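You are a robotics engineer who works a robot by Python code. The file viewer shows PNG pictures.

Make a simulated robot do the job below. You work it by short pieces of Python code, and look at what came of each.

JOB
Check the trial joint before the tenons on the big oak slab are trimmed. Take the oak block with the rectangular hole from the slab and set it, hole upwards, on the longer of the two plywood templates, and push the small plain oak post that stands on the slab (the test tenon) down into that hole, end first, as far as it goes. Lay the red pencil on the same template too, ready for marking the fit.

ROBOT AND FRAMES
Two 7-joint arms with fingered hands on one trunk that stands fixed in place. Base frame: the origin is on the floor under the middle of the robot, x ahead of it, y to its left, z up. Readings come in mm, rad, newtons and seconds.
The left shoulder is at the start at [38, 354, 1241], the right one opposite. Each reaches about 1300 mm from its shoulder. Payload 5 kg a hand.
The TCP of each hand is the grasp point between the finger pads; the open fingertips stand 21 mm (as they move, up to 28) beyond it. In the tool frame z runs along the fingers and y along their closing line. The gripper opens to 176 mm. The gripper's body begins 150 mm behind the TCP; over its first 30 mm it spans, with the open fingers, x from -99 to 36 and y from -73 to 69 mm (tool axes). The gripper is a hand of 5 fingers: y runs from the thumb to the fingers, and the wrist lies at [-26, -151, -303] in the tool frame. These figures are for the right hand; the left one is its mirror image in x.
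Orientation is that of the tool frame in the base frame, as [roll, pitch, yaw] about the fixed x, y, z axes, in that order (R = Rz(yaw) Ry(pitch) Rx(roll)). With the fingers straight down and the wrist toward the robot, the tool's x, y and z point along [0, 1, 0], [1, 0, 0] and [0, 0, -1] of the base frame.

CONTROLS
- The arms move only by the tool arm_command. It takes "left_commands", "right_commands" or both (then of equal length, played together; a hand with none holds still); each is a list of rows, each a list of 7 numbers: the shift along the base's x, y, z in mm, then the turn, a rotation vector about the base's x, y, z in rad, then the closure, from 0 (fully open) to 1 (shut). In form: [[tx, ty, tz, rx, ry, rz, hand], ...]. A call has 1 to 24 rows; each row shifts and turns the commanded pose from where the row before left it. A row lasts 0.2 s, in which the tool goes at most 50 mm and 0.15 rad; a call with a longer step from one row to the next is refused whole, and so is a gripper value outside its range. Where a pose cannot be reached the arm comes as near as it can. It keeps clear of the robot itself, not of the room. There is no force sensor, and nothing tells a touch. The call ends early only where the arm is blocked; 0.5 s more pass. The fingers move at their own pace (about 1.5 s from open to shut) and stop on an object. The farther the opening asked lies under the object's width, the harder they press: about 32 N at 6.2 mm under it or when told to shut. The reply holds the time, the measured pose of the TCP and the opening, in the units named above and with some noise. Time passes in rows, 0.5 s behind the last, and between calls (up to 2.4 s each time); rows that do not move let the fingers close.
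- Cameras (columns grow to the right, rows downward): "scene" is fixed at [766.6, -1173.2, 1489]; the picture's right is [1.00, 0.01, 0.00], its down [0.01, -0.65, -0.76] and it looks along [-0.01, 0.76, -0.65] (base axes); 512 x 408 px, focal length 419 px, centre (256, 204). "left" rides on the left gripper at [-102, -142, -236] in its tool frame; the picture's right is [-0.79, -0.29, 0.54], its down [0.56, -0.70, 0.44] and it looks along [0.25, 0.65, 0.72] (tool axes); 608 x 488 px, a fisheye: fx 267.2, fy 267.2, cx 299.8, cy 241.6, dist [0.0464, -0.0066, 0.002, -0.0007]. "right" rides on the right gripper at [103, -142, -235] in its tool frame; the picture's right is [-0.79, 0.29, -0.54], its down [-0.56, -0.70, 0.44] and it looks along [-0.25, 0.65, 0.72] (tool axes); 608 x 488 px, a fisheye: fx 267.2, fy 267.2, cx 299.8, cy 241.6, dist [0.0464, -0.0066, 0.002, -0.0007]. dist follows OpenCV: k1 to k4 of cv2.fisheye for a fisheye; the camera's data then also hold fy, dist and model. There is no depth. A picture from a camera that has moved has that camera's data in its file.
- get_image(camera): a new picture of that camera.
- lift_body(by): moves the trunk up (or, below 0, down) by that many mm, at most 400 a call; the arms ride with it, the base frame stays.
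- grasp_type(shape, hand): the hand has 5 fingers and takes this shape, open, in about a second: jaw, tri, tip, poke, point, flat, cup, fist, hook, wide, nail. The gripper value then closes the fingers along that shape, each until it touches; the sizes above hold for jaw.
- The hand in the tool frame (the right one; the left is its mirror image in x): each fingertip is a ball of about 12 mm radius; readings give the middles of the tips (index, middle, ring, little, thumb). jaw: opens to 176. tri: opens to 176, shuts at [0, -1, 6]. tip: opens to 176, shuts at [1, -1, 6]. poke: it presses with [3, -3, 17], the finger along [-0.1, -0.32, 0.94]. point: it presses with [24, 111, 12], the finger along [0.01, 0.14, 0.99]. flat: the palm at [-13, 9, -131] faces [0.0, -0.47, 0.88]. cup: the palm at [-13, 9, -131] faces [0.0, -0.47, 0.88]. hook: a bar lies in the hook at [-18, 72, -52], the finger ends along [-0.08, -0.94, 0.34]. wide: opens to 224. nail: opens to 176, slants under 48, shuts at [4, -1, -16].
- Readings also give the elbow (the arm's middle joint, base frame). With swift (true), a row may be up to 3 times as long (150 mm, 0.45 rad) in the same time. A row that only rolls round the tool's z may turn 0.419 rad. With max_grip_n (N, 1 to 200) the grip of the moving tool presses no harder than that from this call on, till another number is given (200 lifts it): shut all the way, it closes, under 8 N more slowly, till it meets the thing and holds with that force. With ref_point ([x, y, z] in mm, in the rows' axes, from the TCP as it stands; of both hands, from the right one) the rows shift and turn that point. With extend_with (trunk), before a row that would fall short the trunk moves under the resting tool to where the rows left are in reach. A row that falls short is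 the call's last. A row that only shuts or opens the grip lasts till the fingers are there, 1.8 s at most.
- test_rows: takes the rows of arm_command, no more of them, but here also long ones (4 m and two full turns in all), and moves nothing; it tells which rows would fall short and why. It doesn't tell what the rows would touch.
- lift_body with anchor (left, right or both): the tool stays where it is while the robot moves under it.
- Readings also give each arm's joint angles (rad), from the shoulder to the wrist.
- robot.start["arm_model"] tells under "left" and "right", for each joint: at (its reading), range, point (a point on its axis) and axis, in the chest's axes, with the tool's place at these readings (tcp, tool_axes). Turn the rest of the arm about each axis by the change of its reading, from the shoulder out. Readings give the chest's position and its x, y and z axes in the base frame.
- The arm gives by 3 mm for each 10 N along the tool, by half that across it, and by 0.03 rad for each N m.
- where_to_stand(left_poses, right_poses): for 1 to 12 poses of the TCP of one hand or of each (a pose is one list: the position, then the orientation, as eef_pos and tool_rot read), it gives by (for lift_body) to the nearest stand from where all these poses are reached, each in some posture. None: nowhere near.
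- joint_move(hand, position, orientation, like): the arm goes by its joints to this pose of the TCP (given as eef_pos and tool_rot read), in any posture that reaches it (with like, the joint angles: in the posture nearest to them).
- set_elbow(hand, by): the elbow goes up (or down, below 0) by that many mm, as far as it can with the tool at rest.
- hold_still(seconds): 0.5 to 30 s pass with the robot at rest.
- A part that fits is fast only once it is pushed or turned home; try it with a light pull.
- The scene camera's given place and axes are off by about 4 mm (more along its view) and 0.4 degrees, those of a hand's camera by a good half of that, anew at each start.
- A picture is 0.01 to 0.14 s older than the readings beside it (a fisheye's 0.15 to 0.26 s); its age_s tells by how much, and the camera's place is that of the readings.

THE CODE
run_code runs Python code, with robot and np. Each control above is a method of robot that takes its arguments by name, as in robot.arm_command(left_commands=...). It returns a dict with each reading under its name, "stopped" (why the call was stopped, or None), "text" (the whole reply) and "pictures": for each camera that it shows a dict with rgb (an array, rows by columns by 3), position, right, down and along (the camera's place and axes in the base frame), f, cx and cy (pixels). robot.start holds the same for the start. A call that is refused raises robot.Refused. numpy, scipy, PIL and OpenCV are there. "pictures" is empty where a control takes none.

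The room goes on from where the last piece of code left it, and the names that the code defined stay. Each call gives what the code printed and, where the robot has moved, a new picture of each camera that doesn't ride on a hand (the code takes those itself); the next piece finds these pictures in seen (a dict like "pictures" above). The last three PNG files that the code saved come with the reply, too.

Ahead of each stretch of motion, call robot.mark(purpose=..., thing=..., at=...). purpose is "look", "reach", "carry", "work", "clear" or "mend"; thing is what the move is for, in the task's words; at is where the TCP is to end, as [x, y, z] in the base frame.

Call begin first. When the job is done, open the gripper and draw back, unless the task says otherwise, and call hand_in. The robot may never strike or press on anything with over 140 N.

Request:
begin()

```text
The code runs in /workdir/runs/start0.
time_s: 0.0
left_eef_pos: [659.7, -74.7, 1075.4]
left_tool_rot: [-3.141, -0.002, 1.57]
left_finger_gap: 175.6
left_shape: jaw
left_fingertips: [[-10.6, 99.8, 5.9], [19.3, 100.0, 7.5], [47.5, 100.4, 0.2], [75.0, 98.3, -31.6], [0.6, -101.3, 3.8]]
left_joint angles: [1.503, 0.094, -1.134, 1.897, 0.833, -2.039, 1.435]
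left_elbow: [534.3, 366.7, 1188.6]
right_eef_pos: [542.6, -730.5, 1077.7]
right_tool_rot: [-3.141, -0.003, 1.569]
right_finger_gap: 175.4
right_shape: jaw
right_fingertips: [[11.2, 99.4, 5.9], [-18.4, 99.7, 6.5], [-48.1, 101.4, -0.3], [-74.8, 97.6, -31.9], [-0.3, -101.3, 4.0]]
right_joint angles: [0.709, 2.124, -0.67, 2.098, 1.84, -0.745, 0.22]
right_elbow: [-84.0, -790.7, 1455.0]
trunk travel left (down, up): [-400.0, 401.0]
chest position: [35.3, 0.2, 1242.2]
chest axes: [[0.9964, 0.0001, -0.0843], [-0.0001, 1.0, 0.0001], [0.0843, -0.0001, 0.9964]]
at 0 s; pictures: scene
```

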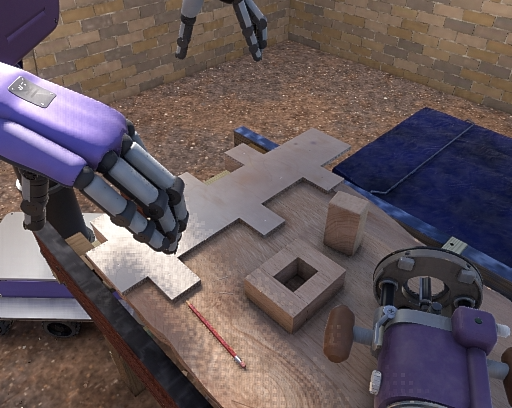

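```python
from PIL import Image
import json
print(robot.start.keys())
for k,v in robot.start.items():
    if k not in('pictures','text'): print(k, v)
P={}
for c in ['scene','left','right']:
    r=robot.get_image(camera=c)
    p=r['pictures'][c]; P[c]=p
    print(c,{k:v for k,v in p.items() if k!='rgb'})
    im=Image.fromarray(p['rgb']); im.save(f'{c}0_raw.png')
    im.resize((im.width*2,im.height*2),Image.LANCZOS).save(f'{c}0.png')
```

```text
dict_keys(['stopped', 'text', 'time_s', 'left_eef_pos', 'left_tool_rot', 'left_finger_gap', 'left_shape', 'left_fingertips', 'left_joint angles', 'left_elbow', 'right_eef_pos', 'right_tool_rot', 'right_finger_gap', 'right_shape', 'right_fingertips', 'right_joint angles', 'right_elbow', 'trunk travel left (down, up)', 'chest position', 'chest axes', 'pictures', 'arm_model'])
stopped None
time_s 0.0
left_eef_pos [659.7, -74.7, 1075.4]
left_tool_rot [-3.141, -0.002, 1.57]
left_finger_gap 175.6
left_shape jaw
left_fingertips [[-10.6, 99.8, 5.9], [19.3, 100.0, 7.5], [47.5, 100.4, 0.2], [75.0, 98.3, -31.6], [0.6, -101.3, 3.8]]
left_joint angles [1.503, 0.094, -1.134, 1.897, 0.833, -2.039, 1.435]
left_elbow [534.3, 366.7, 1188.6]
right_eef_pos [542.6, -730.5, 1077.7]
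right_tool_rot [-3.141, -0.003, 1.569]
right_finger_gap 175.4
right_shape jaw
right_fingertips [[11.2, 99.4, 5.9], [-18.4, 99.7, 6.5], [-48.1, 101.4, -0.3], [-74.8, 97.6, -31.9], [-0.3, -101.3, 4.0]]
right_joint angles [0.709, 2.124, -0.67, 2.098, 1.84, -0.745, 0.22]
right_elbow [-84.0, -790.7, 1455.0]
trunk travel left (down, up) [-400.0, 401.0]
chest position [35.3, 0.2, 1242.2]
chest axes [[0.9964, 0.0001, -0.0843], [-0.0001, 1.0, 0.0001], [0.0843, -0.0001, 0.9964]]
arm_model {'left': {'at': [1.50238, 0.09407, -1.13394, 1.89665, 0.8327, -2.03802, 1.43501], 'range': [[-1.15192, 2.96706], [-0.40143, 2.56563], [-2.56563, 2.56563], [0.03491, 2.51327], [-2.86234, 2.86234], [-2.00713, 2.00713], [-3.00197, 3.00197]], 'point': [[2.3, 268.5, -0.6], [2.3, 354.2, -0.6], [151.2, 368.3, -8.7], [502.6, 368.0, -12.1], [506.6, 230.2, 51.8], [438.9, -47.0, 181.3], [476.2, -47.0, 140.9]], 'axis': [[0.0, -1.0, 0.0001], [0.0541, 0.0001, 0.9985], [-0.9941, -0.0939, 0.0539], [-0.0093, -0.4213, -0.9069], [0.216, 0.8846, -0.4132], [-0.7286, -0.1357, -0.6714], [-0.6776, -0.0001, 0.7354]], 'slides': [False, False, False, False, False, False, False], 'tcp': [618.8, -73.2, -105.0], 'tool_axes': [[-0.0004, 1.0, -0.0002], [0.9951, 0.0004, 0.0986], [0.0986, -0.0002, -0.9951]]}, 'right': {'at': [0.7093, 2.12372, -0.67038, 2.09789, 1.83993, -0.74473, 0.22044], 'range': [[-1.15192, 2.96706], [-0.40143, 2.56563], [-2.56563, 2.56563], [0.03491, 2.51327], [-2.86234, 2.86234], [-2.00713, 2.00713], [-3.00197, 3.00197]], 'point': [[2.3, -268.3, -0.5], [2.3, -354.0, -0.5], [-49.7, -481.5, 58.4], [-136.8, -790.8, 200.5], [14.8, -802.3, 201.7], [323.4, -756.5, 172.8], [360.7, -756.5, 132.3]], 'axis': [[0.0, -1.0, 0.0001], [-0.7495, 0.0, -0.662], [-0.3477, -0.851, 0.3937], [0.0242, 0.4116, 0.9111], [0.985, 0.1462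, -0.0922], [0.1585, -0.9766, 0.1452], [0.6776, 0.0007, -0.7354]], 'slides': [False, False, False, False, False, False, False], 'tcp': [503.3, -729.8, -113.5], 'tool_axes': [[0.0024, 1.0, 0.0031], [0.9951, -0.0027, 0.0986], [0.0986, 0.0028, -0.9951]]}}
scene {'position': array([  766.6, -1173.2,  1489. ]), 'right': array([1.    , 0.0082, 0.    ]), 'down': array([ 0.0053, -0.6477, -0.7619]), 'along': array([-0.0063,  0.7618, -0.6478]), 'f': 419.2, 'cx': 256.0, 'cy': 204.0, 'age_s': 0.088}
left {'position': array([ 516.8, -177. , 1310.9]), 'right': array([-0.2872, -0.7907, -0.5407]), 'down': array([-0.7018,  0.5578, -0.4431]), 'along': array([ 0.652 ,  0.2521, -0.7151]), 'f': 267.2, 'cx': 299.8, 'cy': 241.6, 'fy': 267.2, 'dist': array([ 0.0464, -0.0066,  0.002 , -0.0007]), 'model': 'fisheye', 'age_s': 0.197}
right {'position': array([ 401. , -627.4, 1311.8]), 'right': array([ 0.2853, -0.7938,  0.5371]), 'down': array([-0.7041, -0.5538, -0.4444]), 'along': array([ 0.6503, -0.2514, -0.7169]), 'f': 267.2, 'cx': 299.8, 'cy': 241.6, 'fy': 267.2, 'dist': array([ 0.0464, -0.0066,  0.002 , -0.0007]), 'model': 'fisheye', 'age_s': 0.189}
at 0 s; pictures: left0.png, right0_raw.png, right0.png
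```

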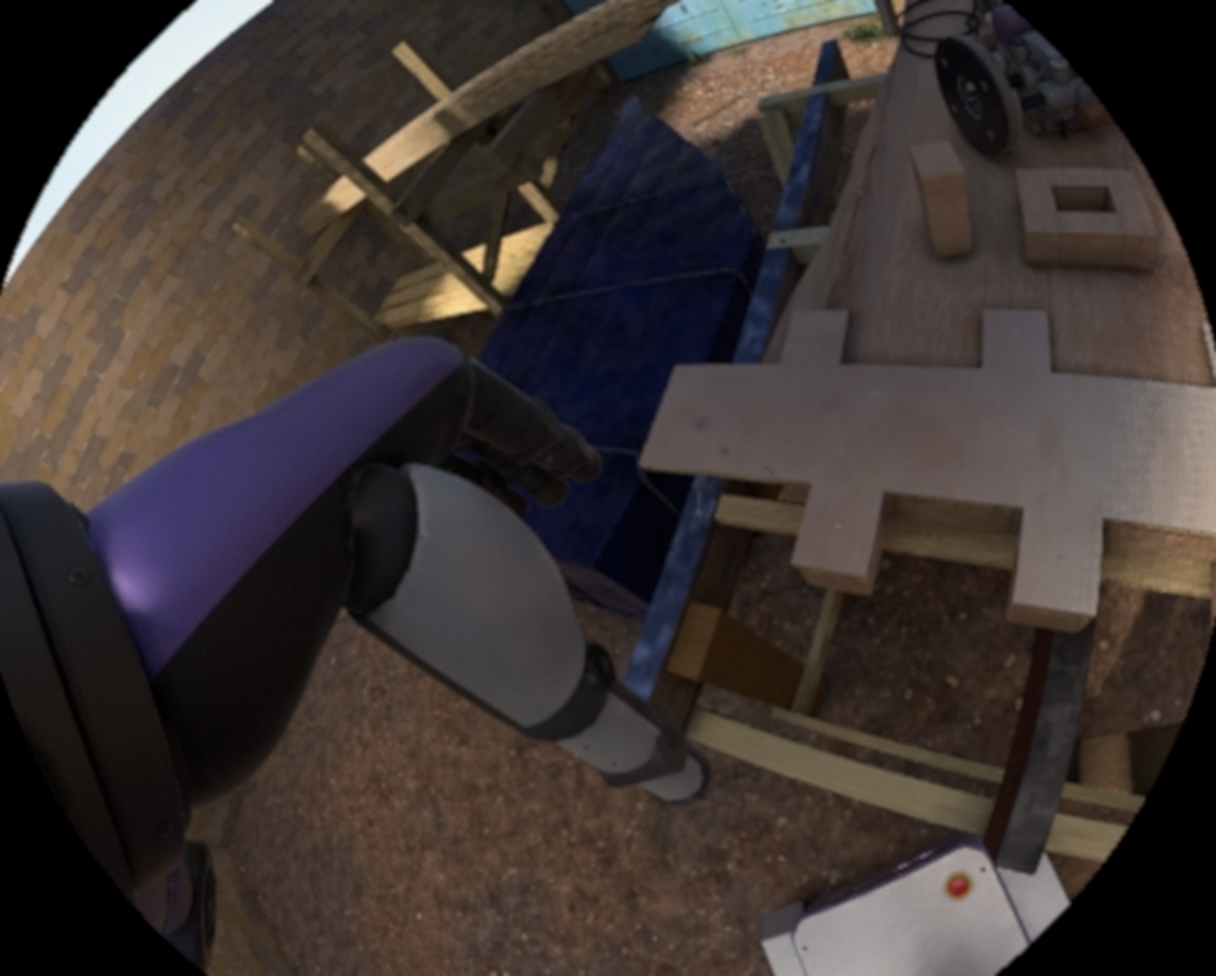

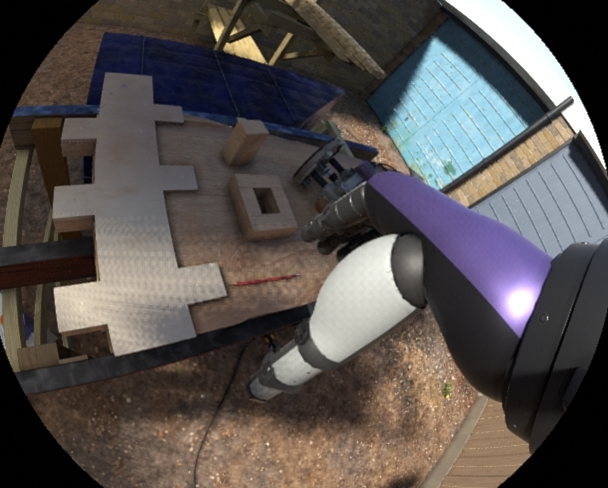

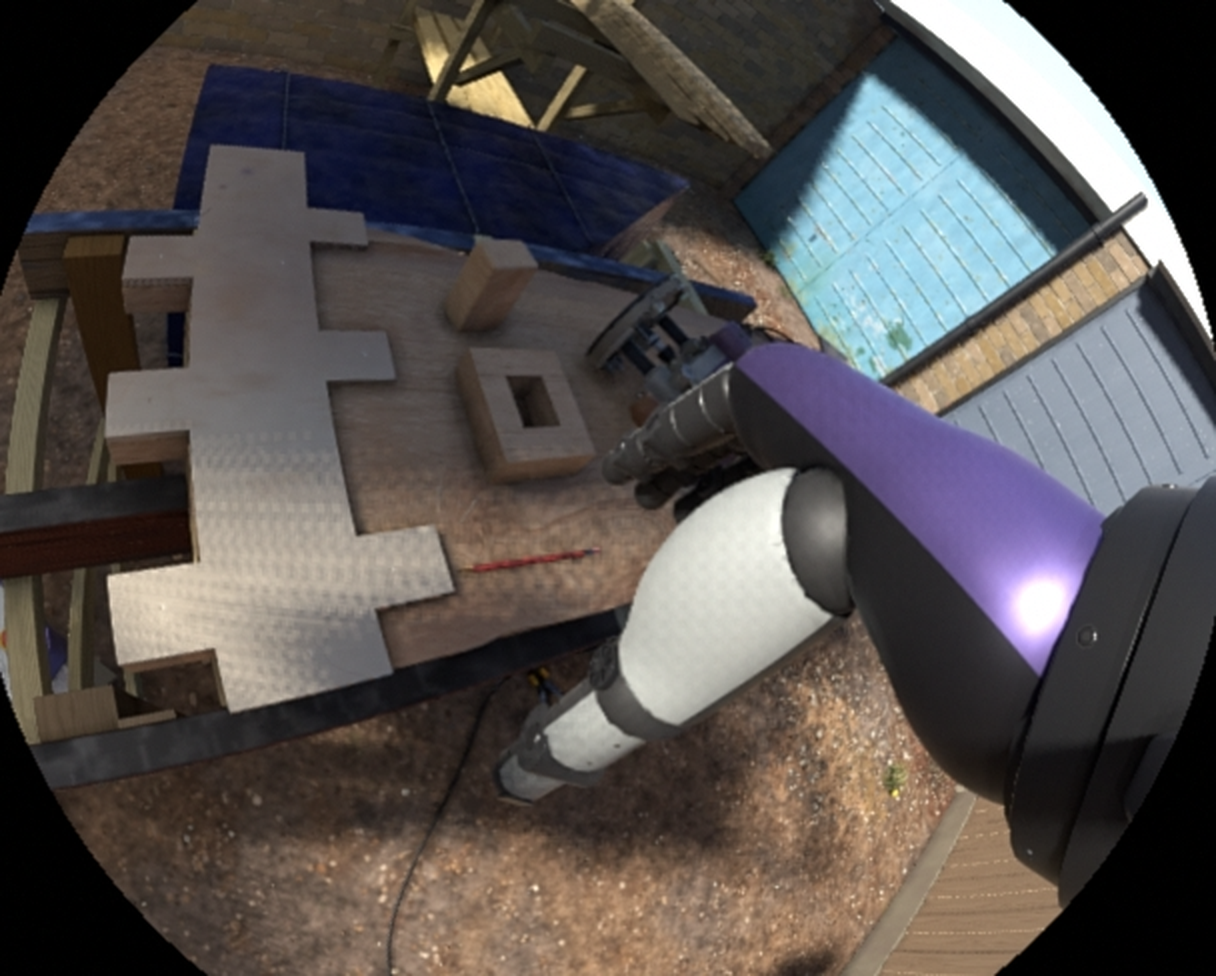

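```python
import cv2
def crop(p,box,s,name,grid=None):
    im=Image.fromarray(p['rgb'] if isinstance(p,dict) else p).crop(box)
    im=im.resize((im.width*s,im.height*s),Image.BICUBIC)
    a=np.array(im)
    if grid:
        for x in range((box[0]//grid+1)*grid,box[2],grid):
            X=int((x-box[0]+.5)*s); cv2.line(a,(X,0),(X,8),(255,255,0),1); cv2.putText(a,str(x),(X-12,20),0,0.4,(255,255,0),1)
        for y in range((box[1]//grid+1)*grid,box[3],grid):
            Y=int((y-box[1]+.5)*s); cv2.line(a,(0,Y),(8,Y),(255,255,0),1); cv2.putText(a,str(y),(10,Y+4),0,0.4,(255,255,0),1)
    Image.fromarray(a).save(name)
crop(P['scene'],(0,0,512,408),3,'a.png',20)
crop(P['scene'],(170,180,390,390),6,'b.png',10)
crop(P['left'],(400,0,608,200),6,'c.png',10)
```

```text
at 0 s; pictures: a.png, b.png, c.png
```

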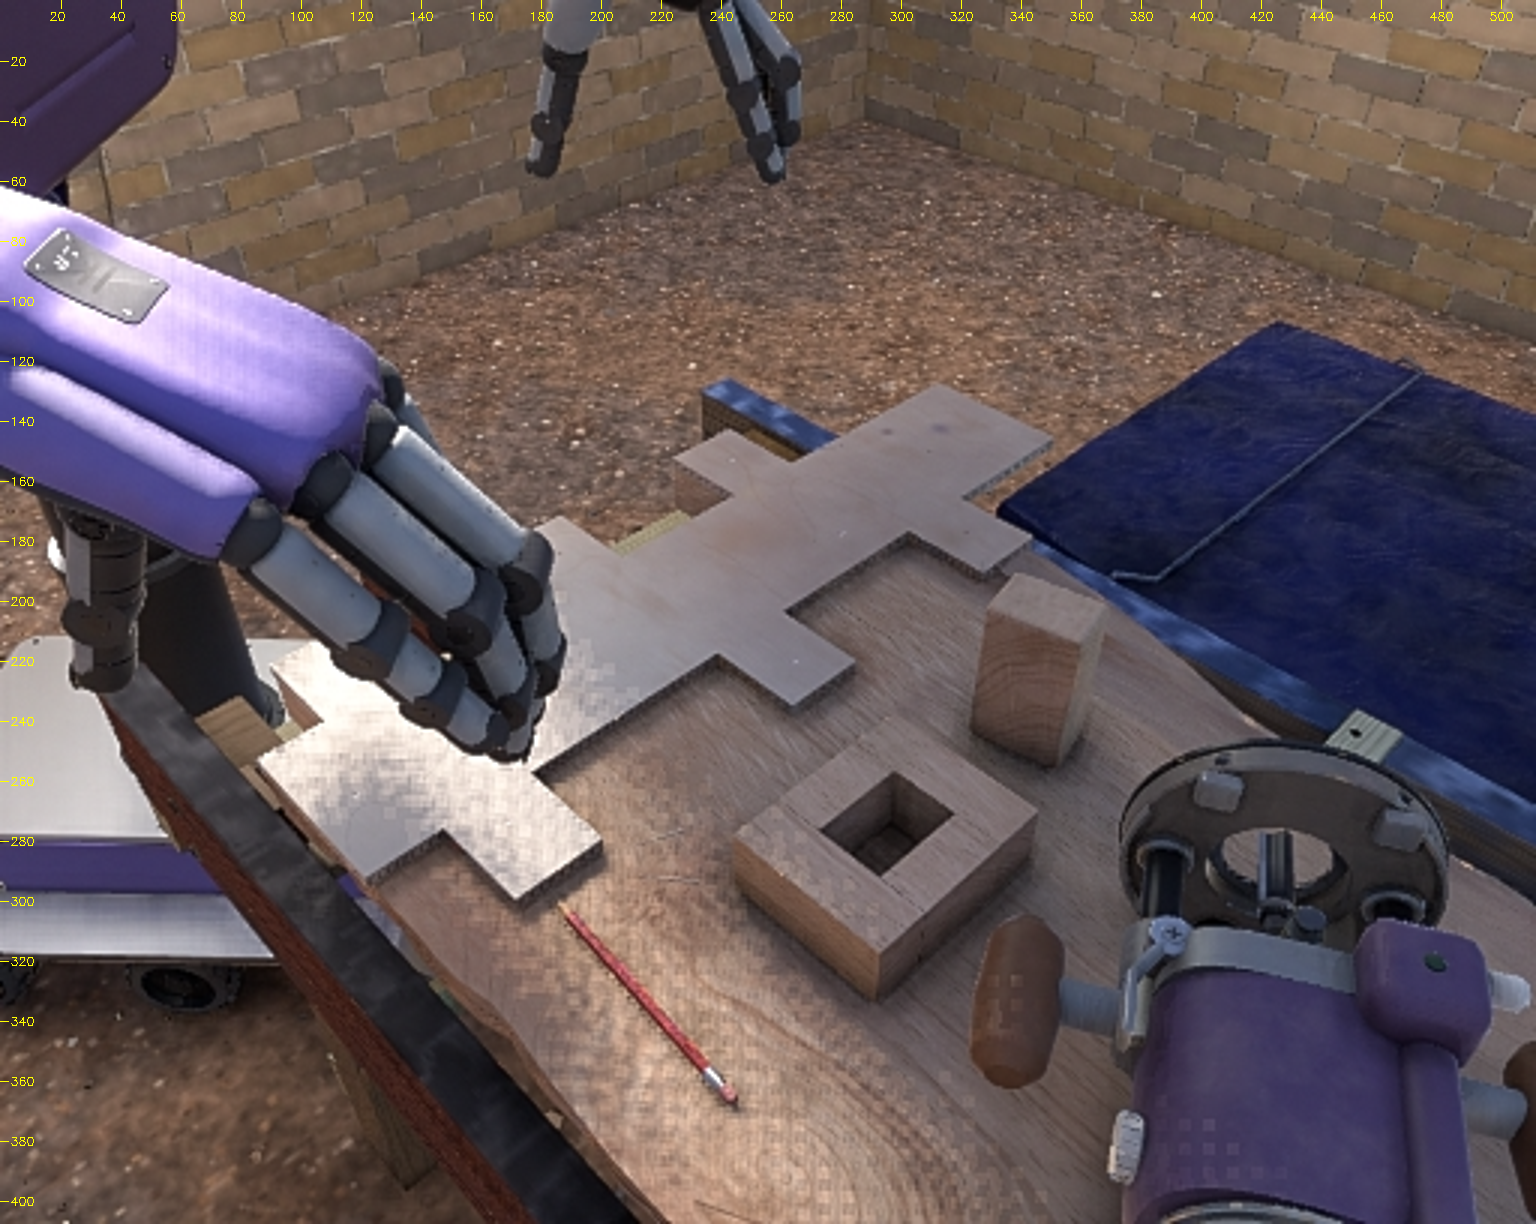

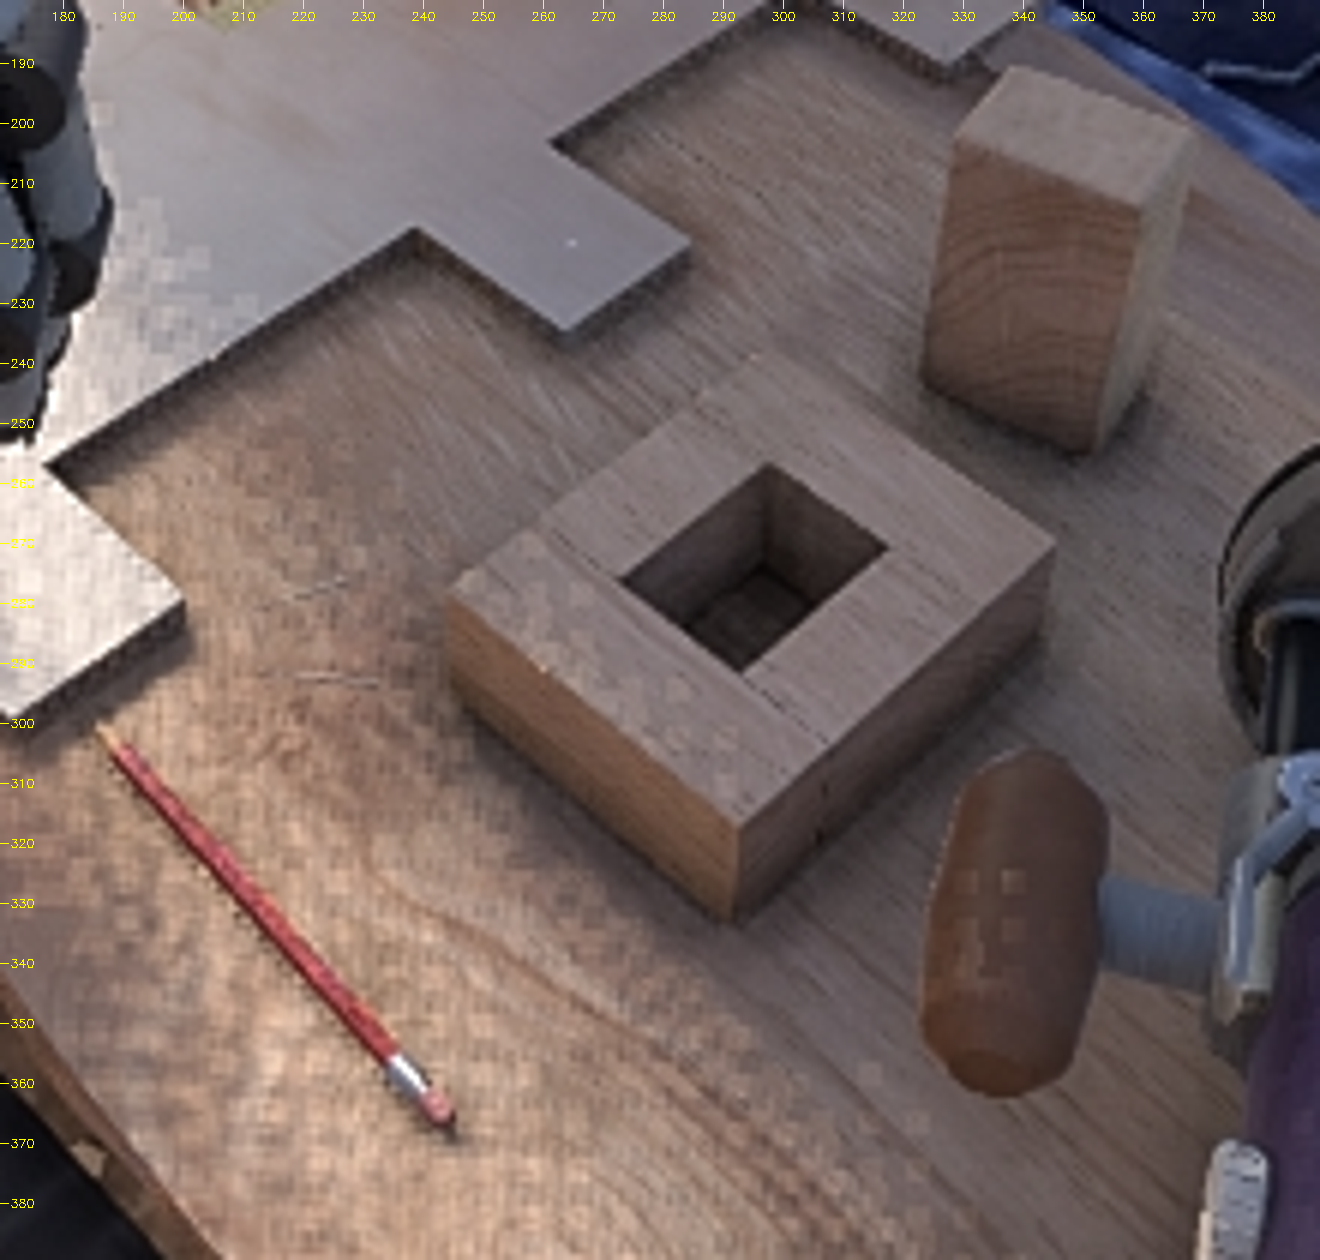

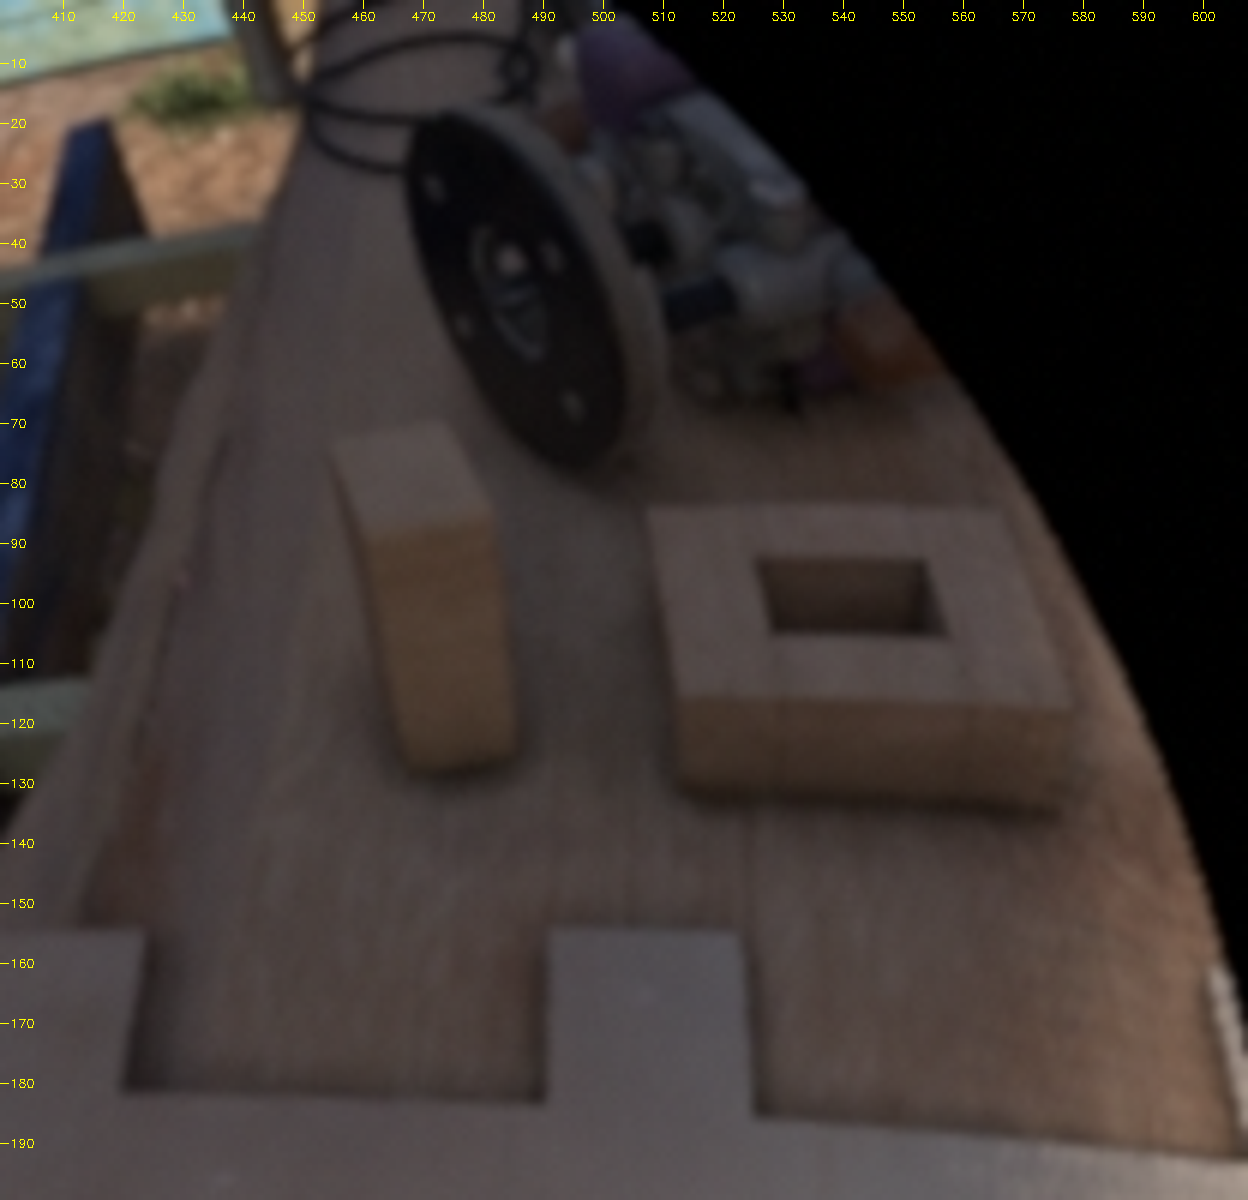

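```python
def snap(c,n=6):
    ps=[robot.get_image(camera=c)['pictures'][c] for i in range(n)]
    p=dict(ps[-1]); p['f32']=np.mean([q['rgb'].astype(float) for q in ps],0); p['rgb']=np.clip(p['f32'].round(),0,255).astype(np.uint8)
    for k in ['position','right','down','along']: p[k]=np.mean([q[k] for q in ps],0)
    return p
P0={c:snap(c,8) for c in ['scene','left','right']}
def gam(p,g=0.7):
    return (255*(p['rgb']/255.)**g).astype(np.uint8)
crop(gam(P0['right']),(0,40,320,420),4,'a.png',20)
crop(gam(P0['right']),(200,100,330,310),7,'b.png',10)
crop(gam(P0['left']),(300,0,608,440),3,'c.png',20)
for c in P0: print({k:v for k,v in P0[c].items() if k not in('rgb','f32')})
```

```text
{'position': array([  766.6, -1173.2,  1489. ]), 'right': array([1.    , 0.0082, 0.    ]), 'down': array([ 0.0053, -0.6477, -0.7619]), 'along': array([-0.0063,  0.7618, -0.6478]), 'f': 419.2, 'cx': 256.0, 'cy': 204.0, 'age_s': 0.088}
{'position': array([ 516.8, -177. , 1310.9]), 'right': array([-0.2872, -0.7907, -0.5407]), 'down': array([-0.7018,  0.5578, -0.4431]), 'along': array([ 0.652 ,  0.2521, -0.7151]), 'f': 267.2, 'cx': 299.8, 'cy': 241.6, 'fy': 267.2, 'dist': array([ 0.0464, -0.0066,  0.002 , -0.0007]), 'model': 'fisheye', 'age_s': 0.197}
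{'position': array([ 401. , -627.4, 1311.8]), 'right': array([ 0.2853, -0.7938,  0.5371]), 'down': array([-0.7041, -0.5538, -0.4444]), 'along': array([ 0.6503, -0.2514, -0.7169]), 'f': 267.2, 'cx': 299.8, 'cy': 241.6, 'fy': 267.2, 'dist': array([ 0.0464, -0.0066,  0.002 , -0.0007]), 'model': 'fisheye', 'age_s': 0.189}
at 0 s; pictures: a.png, b.png, c.png
```

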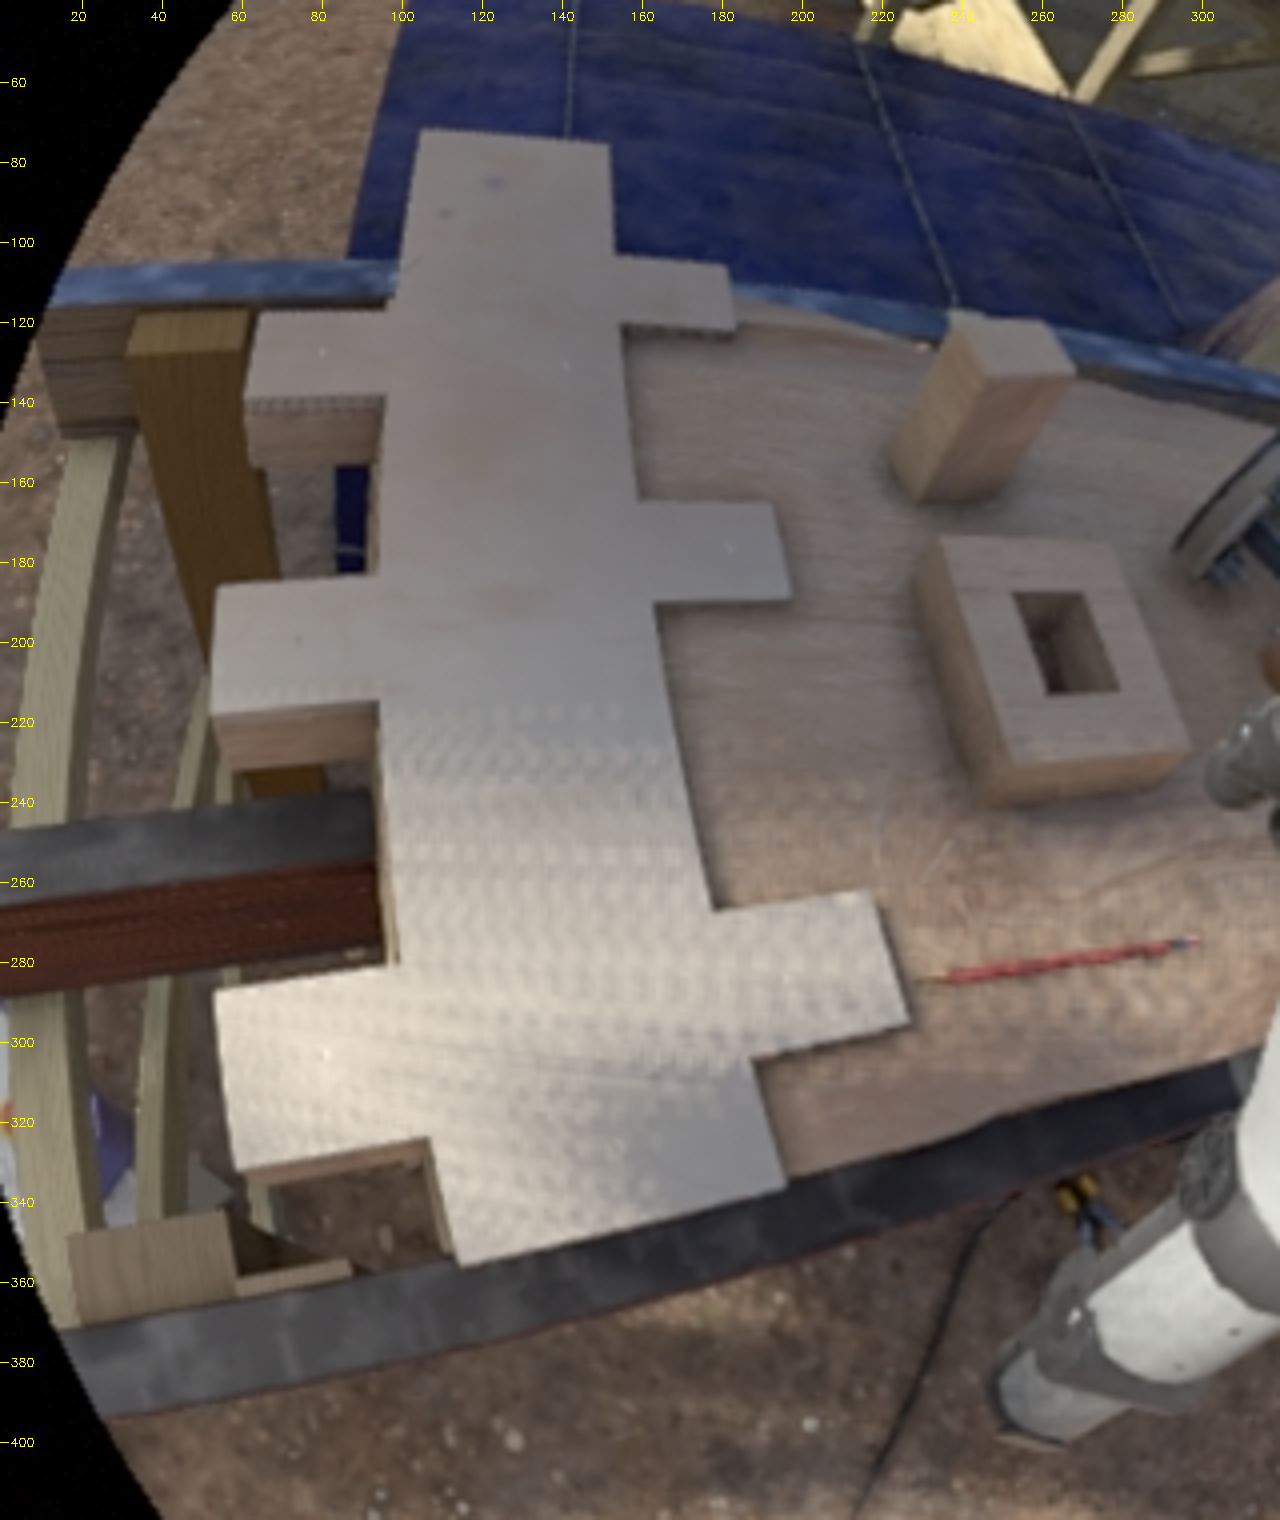

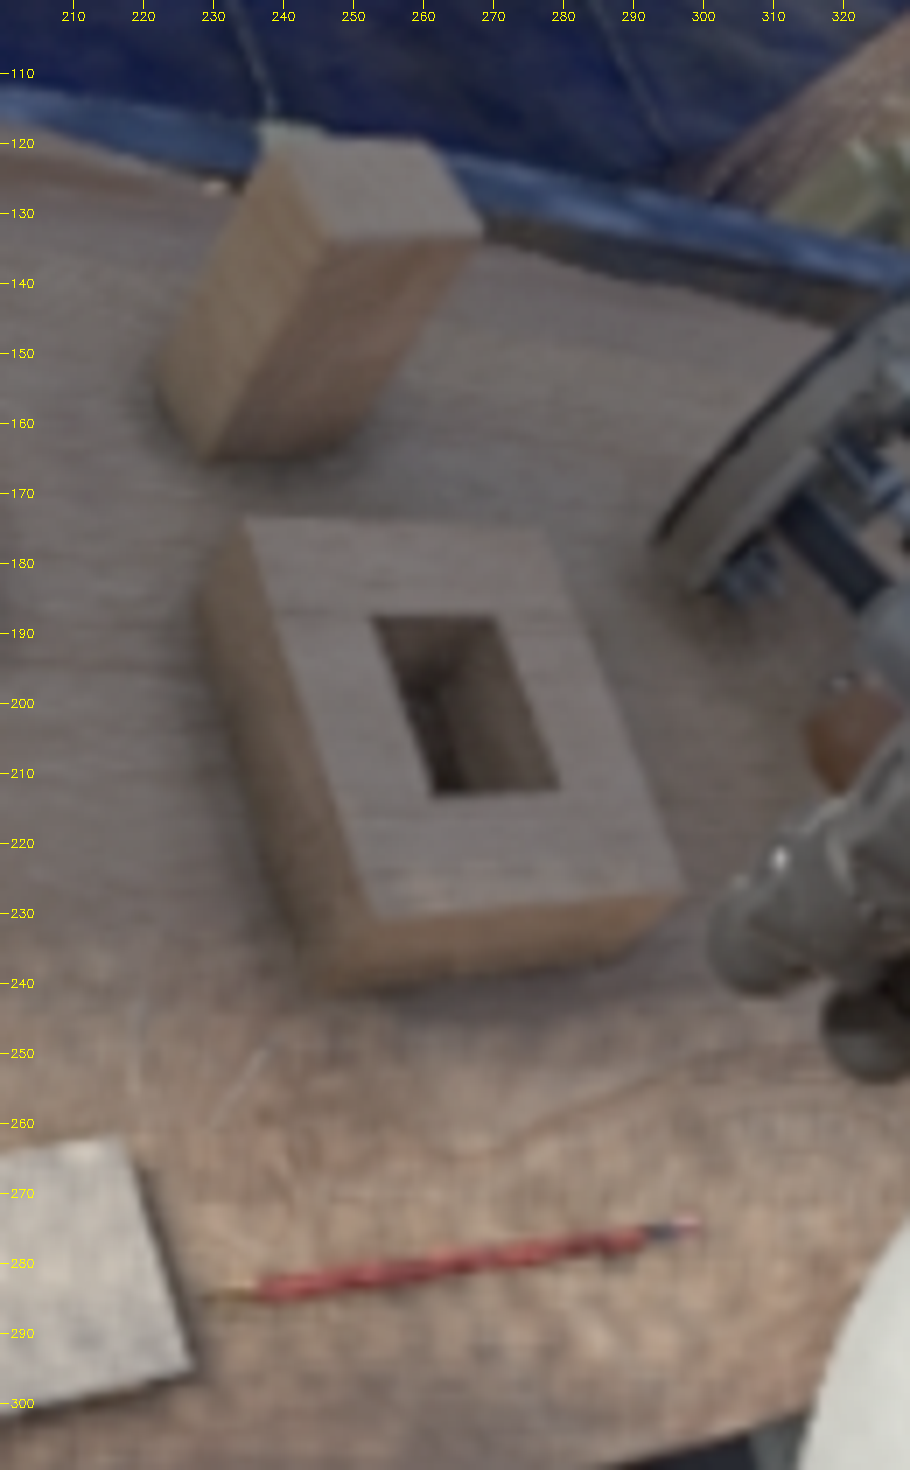

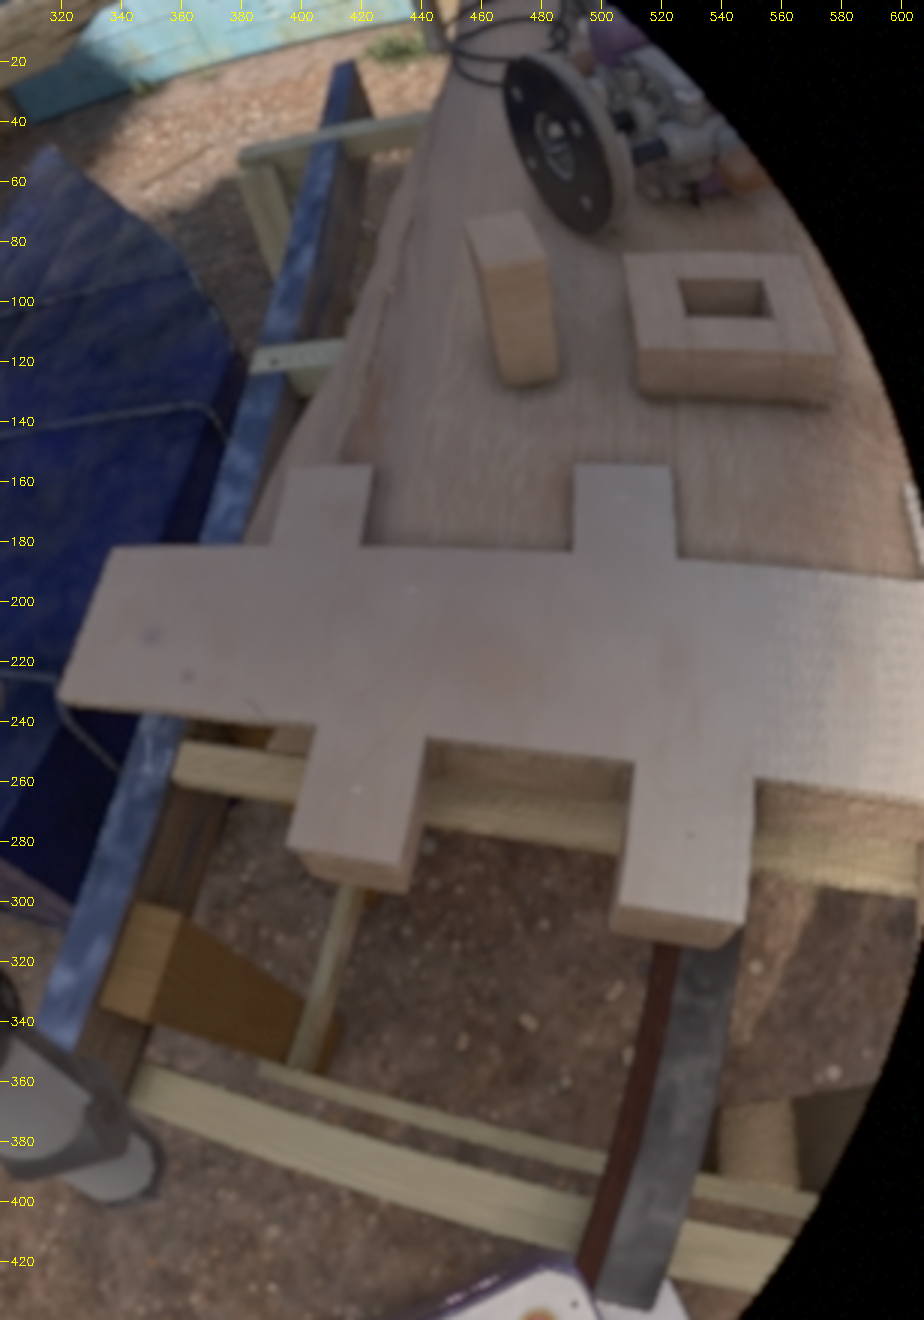

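```python
from scipy.spatial.transform import Rotation as Rot
from scipy.optimize import least_squares
np.set_printoptions(precision=1,suppress=True,linewidth=150)
def camR(p):
    M=np.array([p['right'],p['down'],p['along']],float); U,_,V=np.linalg.svd(M); return U@V
def proj(p,X):
    X=np.atleast_2d(np.array(X,float)); c=(X-p['position'])@camR(p).T
    if p.get('model')=='fisheye':
        r=np.hypot(c[:,0],c[:,1]); th=np.arctan2(r,c[:,2]); k=p['dist']
        td=th*(1+k[0]*th**2+k[1]*th**4+k[2]*th**6+k[3]*th**8); s=td/np.maximum(r,1e-9)
        return np.c_[p['cx']+p['f']*s*c[:,0],p['cy']+p['f']*s*c[:,1]]
    return np.c_[p['cx']+p['f']*c[:,0]/c[:,2],p['cy']+p['f']*c[:,1]/c[:,2]]
def ray(p,uv):
    x=(uv[0]-p['cx'])/p['f']; y=(uv[1]-p['cy'])/p['f']
    if p.get('model')=='fisheye':
        td=np.hypot(x,y); th=td; k=p['dist']
        for i in range(20): th=td/(1+k[0]*th**2+k[1]*th**4+k[2]*th**6+k[3]*th**8)
        d=np.array([x/td*np.sin(th),y/td*np.sin(th),np.cos(th)])
    else: d=np.array([x,y,1.]); d/=np.linalg.norm(d)
    return camR(p).T@d
def onz(p,uv,z):
    d=ray(p,uv); return p['position']+d*(z-p['position'][2])/d[2]
def tri(obs):
    A=np.zeros((3,3));b=np.zeros(3)
    for p,uv in obs:
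        d=ray(p,uv); M=np.eye(3)-np.outer(d,d); A+=M; b+=M@p['position']
    X=np.linalg.solve(A,b)
    return X,[ (proj(p,X)[0]-uv).round(1) for p,uv in obs]
OB={
'T1':((312.2,127.8),(104.5,72.0),(318.5,233.2)),
'T2':((350.2,146.2),(151.75,75.75),(337.2,181.8)),
'T3':((320.5,165.2),(153.5,103.25),(390.2,181.2)),
'T4':((343.5,178.8),(181,106),(396.5,154.5)),
'T5':((327.5,189.5),(183.75,121.5),(423.5,154.8)),
'T6':((302.5,177.2),(154.75,120),(419.5,181.5)),
'T7':((261.2,203.2),(159.25,164.75),(490.5,183.2)),
'T8':((284.8,220.2),(192.25,165.25),(490.8,154.5)),
'T9':((263.8,234.5),(197.5,189),(522.2,154.8)),
'T10':((239.0,217.2),(162.75,190),(525.5,185.5)),
'T11':((176.8,257.2),(178,267.5),None),
'T12':((200.2,279.5),(217.25,262.25),None),
'T13':((172.5,299.2),(226.75,294.75),None),
'T14':((147.5,275.5),(187.25,304.5),None),
'T15':((121.2,292.8),(196,336),None),
'T16':((85.5,253.5),(114.5,356),None),
'T17':((224.5,151.5),(60.7,139),(395.5,281.5)),
'T18':((242.5,142.5),(64,117),(434,288)) if 0 else (None,None,None),
'B1':((297,238),(234.3,173.3),(511.5,115.5)),
'B2':((345.3,270),(277,175),(507,84.2)),
'B3':((292.5,316.7),(297.3,226.5),(566,84.2)),
'B4':((243.7,278),(253,230.5),(578.5,117.3)),
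'H1':((297.5,256.4),(252.5,187.6),(527.8,105)),
'H2':((317.6,270.6),(270.2,187.6),(525.5,92.3)),
'H3':((293.3,291.3),(279.6,212.2),(553.5,92.8)),
'H4':((272.5,276),(261.3,213.3),(557.5,105.4)),
'P1':((337.7,190.2),(238.5,120),(460.7,88.7)),
'P2':((368.7,200.5),(260,119.7),(455,72.5)),
'P3':((359,213.7),(268.7,132.5),(473.5,70)),
'P4':((328.3,202.3),(246.3,133.8),(481.5,85.8)),
'eraser':((243.5,366),(299.5,274.5),None),
'ferr':((234.8,356.3),(291.5,275.6),None),
'cone':((188.2,304.3),(236.5,284.0),None),
}
del OB['T18']
OB['T17']=((224.5,151.5),(60.7,139),(434,288))
cams=[P0['scene'],P0['right'],P0['left']]
for k,o in OB.items():
    X,e=tri([(c,np.array(u)) for c,u in zip(cams,o) if u is not None]); print(k,X,e)
```

```text
T1 [926.5 -65.1 847.2] [array([0.1, 0.3]), array([-0.2, -0.5]), array([0.3, 0. ])]
T2 [1024.  -169.8  851.6] [array([ 0.5, -0.3]), array([ 0.3, -0.7]), array([1., 1.])]
T3 [ 926.8 -268.5  851.9] [array([-0.7,  0.8]), array([ 0.5, -0.9]), array([-0.3,  0.2])]
T4 [ 980.3 -324.9  852.7] [array([ 0., -0.]), array([ 0.8, -0.8]), array([0.6, 1.1])]
T5 [ 933.4 -370.3  851.8] [array([-0.5,  0.7]), array([ 0.3, -0.9]), array([-0. ,  0.3])]
T6 [ 877.5 -317.3  850.5] [array([-0.1,  0.3]), array([ 0.3, -0.6]), array([0.3, 0.5])]
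T7 [ 771.2 -422.7  851.5] [array([-0.6,  0.6]), array([ 0.6, -1.1]), array([0. , 0.6])]
T8 [ 825.3 -478.   850.2] [array([-0.2,  0.1]), array([ 0.5, -0.5]), array([0.2, 0.6])]
T9 [ 777.1 -526.   851.3] [array([-0.5,  0.3]), array([ 0.7, -1. ]), array([0.2, 0.8])]
T10 [ 721.  -471.7  852. ] [array([-0.6,  0.4]), array([ 0.5, -0.8]), array([-0.1,  0.4])]
T11 [ 599.3 -592.   850.2] [array([-0.3,  0.2]), array([-0. , -0.4])]
T12 [ 653.5 -648.6  849.3] [array([-0.1,  0.1]), array([-0. , -0.2])]
T13 [ 606.7 -695.1  848.2] [array([-0.3,  0.2]), array([-0. , -0.4])]
T14 [ 549.3 -641.   850.8] [array([-0.3,  0.2]), array([-0. , -0.4])]
T15 [ 508.4 -681.   849. ] [array([ 0.1, -0.1]), array([0. , 0.2])]
T16 [ 409.7 -582.2  850. ] [array([ 0.2, -0.1]), array([0. , 0.2])]
T17 [ 670.1 -208.3  852.8] [array([-0.8,  1. ]), array([-0.3, -1.1]), array([-0.6, -0.8])]
B1 [ 845.1 -571.2  887.6] [array([ 0.2, -0.1]), array([ 0.6, -0.8]), array([0.7, 1.1])]
B2 [ 928.2 -655.7  888.7] [array([-0.4, -0.1]), array([ 1. , -0.5]), array([0.1, 1. ])]
B3 [ 822.6 -759.1  889.4] [array([-1.1, -0.1]), array([ 1.6, -0.7]), array([-0.3,  1.3])]
B4 [ 738.9 -676.1  889.2] [array([-0.6, -0.3]), array([ 1.3, -0.3]), array([-0.3,  1. ])]
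H1 [ 840.9 -624.   889.3] [array([-0.5,  0.4]), array([ 1. , -1.1]), array([0.2, 1.1])]
H2 [ 875.  -658.8  889.2] [array([-1. ,  0.2]), array([ 1.2, -0.7]), array([-0.4,  0.9])]
H3 [ 826.7 -706.6  888.9] [array([-1.2,  0.2]), array([ 1.2, -0.7]), array([-0.5,  0.9])]
H4 [ 791.8 -672.2  889.7] [array([-0.6, -0. ]), array([ 1.3, -0.9]), array([0.1, 1.4])]
P1 [ 926.6 -504.1  957. ] [array([-0.4,  0.4]), array([ 0.8, -1. ]), array([0.3, 0.9])]
P2 [ 980.9 -539.7  959.3] [array([-1.1,  0.7]), array([ 1.5, -1.1]), array([-0.2,  1.2])]
P3 [ 956.6 -576.5  957.3] [array([-0.6,  0.6]), array([ 0.7, -0.9]), array([-0. ,  0.6])]
P4 [ 902.1 -541.2  955.3] [array([-0.9,  0.7]), array([ 1. , -0.9]), array([-0.3,  0.7])]
eraser [ 743.4 -821.7  841.6] [array([ 0.1, -0.1]), array([0. , 0.1])]
ferr [ 728.5 -804.5  841.7] [array([ 0.2, -0.2]), array([0. , 0.2])]
cone [ 637.5 -703.2  845.1] [array([ 0.2, -0.1]), array([0. , 0.2])]
at 0 s; pictures: none, as the robot has not moved
```

```python
def adj(p,d):
    q=dict(p); R=Rot.from_rotvec(d[3:6]).as_matrix()
    for k in ['right','down','along']: q[k]=R@p[k]
    q['position']=p['position']+d[:3]; return q
keys=list(OB); X0=np.array([tri([(c,np.array(u)) for c,u in zip(cams,OB[k]) if u is not None])[0] for k in keys])
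def res(v):
    r=[]; cs=[adj(c,v[6*i:6*i+6]) for i,c in enumerate(cams)]; X=v[21:].reshape(-1,3); zT,zB,zP=v[18:21]
    for i,s in enumerate([1,.6,.6]):
        r+=list(v[6*i:6*i+3]/(2.5*s))+list(v[6*i+3:6*i+6]/(0.0045*s))
    for k,x in zip(keys,X):
        for c,u in zip(cs,OB[k]):
            if u is not None: r+=list((proj(c,x)[0]-u)/0.4)
        z={'T':zT,'B':zB,'H':zB,'P':zP}.get(k[0])
        if z is not None: r.append((x[2]-z)/0.2)
    return np.array(r)
s=least_squares(res,np.r_[np.zeros(18),851,889,957,X0.ravel()],x_scale='jac')
v=s.x; print(s.cost,len(s.fun)); print(v[:18].reshape(3,6)*[1,1,1,57.3,57.3,57.3]); print(v[18:21])
W=dict(zip(keys,v[21:].reshape(-1,3)))
for k in W: print(k,W[k])
C0=[adj(c,v[6*i:6*i+6]) for i,c in enumerate(cams)]
def rect(ks):
    p=np.array([W[k][:2] for k in ks]); 
    for i in range(4):
        d=p[(i+1)%4]-p[i]; print('  side',np.linalg.norm(d).round(1),np.degrees(np.arctan2(d[1],d[0])).round(1))
    print('  centre',p.mean(0))
for n in 'BHP': print(n); rect([n+str(i) for i in (1,2,3,4)])
def top(p,z,x0,x1,y0,y1,s,g=0.7):
    xs=np.arange(x0,x1,1/s); ys=np.arange(y1,y0,-1/s); XX,YY=np.meshgrid(xs,ys)
    uv=proj(p,np.c_[XX.ravel(),YY.ravel(),np.full(XX.size,z)]).astype(np.float32)
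    a=cv2.remap(gam(p,g),uv[:,0].reshape(XX.shape),uv[:,1].reshape(XX.shape),cv2.INTER_CUBIC)
    st=100 if s<2 else (20 if s<6 else 10)
    for x in range(int(x0//st+1)*st,int(x1),st):
        X=int((x-x0)*s); cv2.line(a,(X,0),(X,8),(255,255,0),1); cv2.putText(a,str(x),(X-12,20),0,0.4,(255,255,0),1)
    for y in range(int(y0//st+1)*st,int(y1),st):
        Y=int((y1-y)*s); cv2.line(a,(0,Y),(8,Y),(255,255,0),1); cv2.putText(a,str(y),(10,Y+4),0,0.4,(255,255,0),1)
    return a
for n,c in zip('abc',C0): Image.fromarray(top(c,845,200,2000,-1700,100,0.6)).save(n+'.png')
```

```text
66.56386233265535 221
[[-0.8  0.8 -2.3 -0.  -0.   0.1]
 [-1.3 -0.7  3.  -0.1  0.   0.1]
 [ 1.6  0.4 -2.2  0.1  0.2 -0. ]]
[849.2 886.8 955.3]
T1 [923.2 -65.9 849.1]
T2 [1023.4 -168.2  849.3]
T3 [ 926.4 -267.1  849.3]
T4 [ 980.5 -323.2  849.3]
T5 [ 933.2 -368.9  849.3]
T6 [ 876.7 -316.   849.2]
T7 [ 771.  -421.6  849.2]
T8 [ 824.7 -477.1  849.2]
T9 [ 777.  -525.1  849.2]
T10 [ 720.9 -470.7  849.2]
T11 [ 599.  -592.9  849.2]
T12 [ 653.3 -649.9  849.2]
T13 [ 606.5 -696.7  849.2]
T14 [ 549.1 -642.   849.3]
T15 [ 508.1 -682.6  849.2]
T16 [ 408.8 -583.2  849.2]
T17 [ 669.2 -206.6  849.3]
B1 [ 844.5 -570.5  886.7]
B2 [ 928.1 -655.1  886.8]
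B3 [ 823.1 -758.9  886.8]
B4 [ 739.1 -675.9  886.8]
H1 [ 841.1 -623.2  886.8]
H2 [ 875.4 -658.1  886.8]
H3 [ 827.1 -706.2  886.8]
H4 [ 792.1 -671.8  886.8]
P1 [ 926.4 -503.   955.3]
P2 [ 981.8 -538.2  955.5]
P3 [ 956.5 -575.4  955.3]
P4 [ 901.3 -540.4  955.2]
eraser [ 742.9 -823.3  843.2]
ferr [ 728.  -806.2  843.1]
cone [ 637.3 -704.7  845.4]
B
  side 118.9 -45.3
  side 147.7 -135.3
  side 118.1 135.3
  side 149.1 45.0
  centre [ 833.7 -665.1]
H
  side 48.9 -45.5
  side 68.2 -135.1
  side 49.1 135.5
  side 69.0 44.8
  centre [ 833.9 -664.8]
P
  side 65.7 -32.4
  side 45.0 -124.3
  side 65.3 147.6
  side 45.0 56.2
  centre [ 941.5 -539.2]
at 0 s; pictures: a.png, b.png, c.png
```

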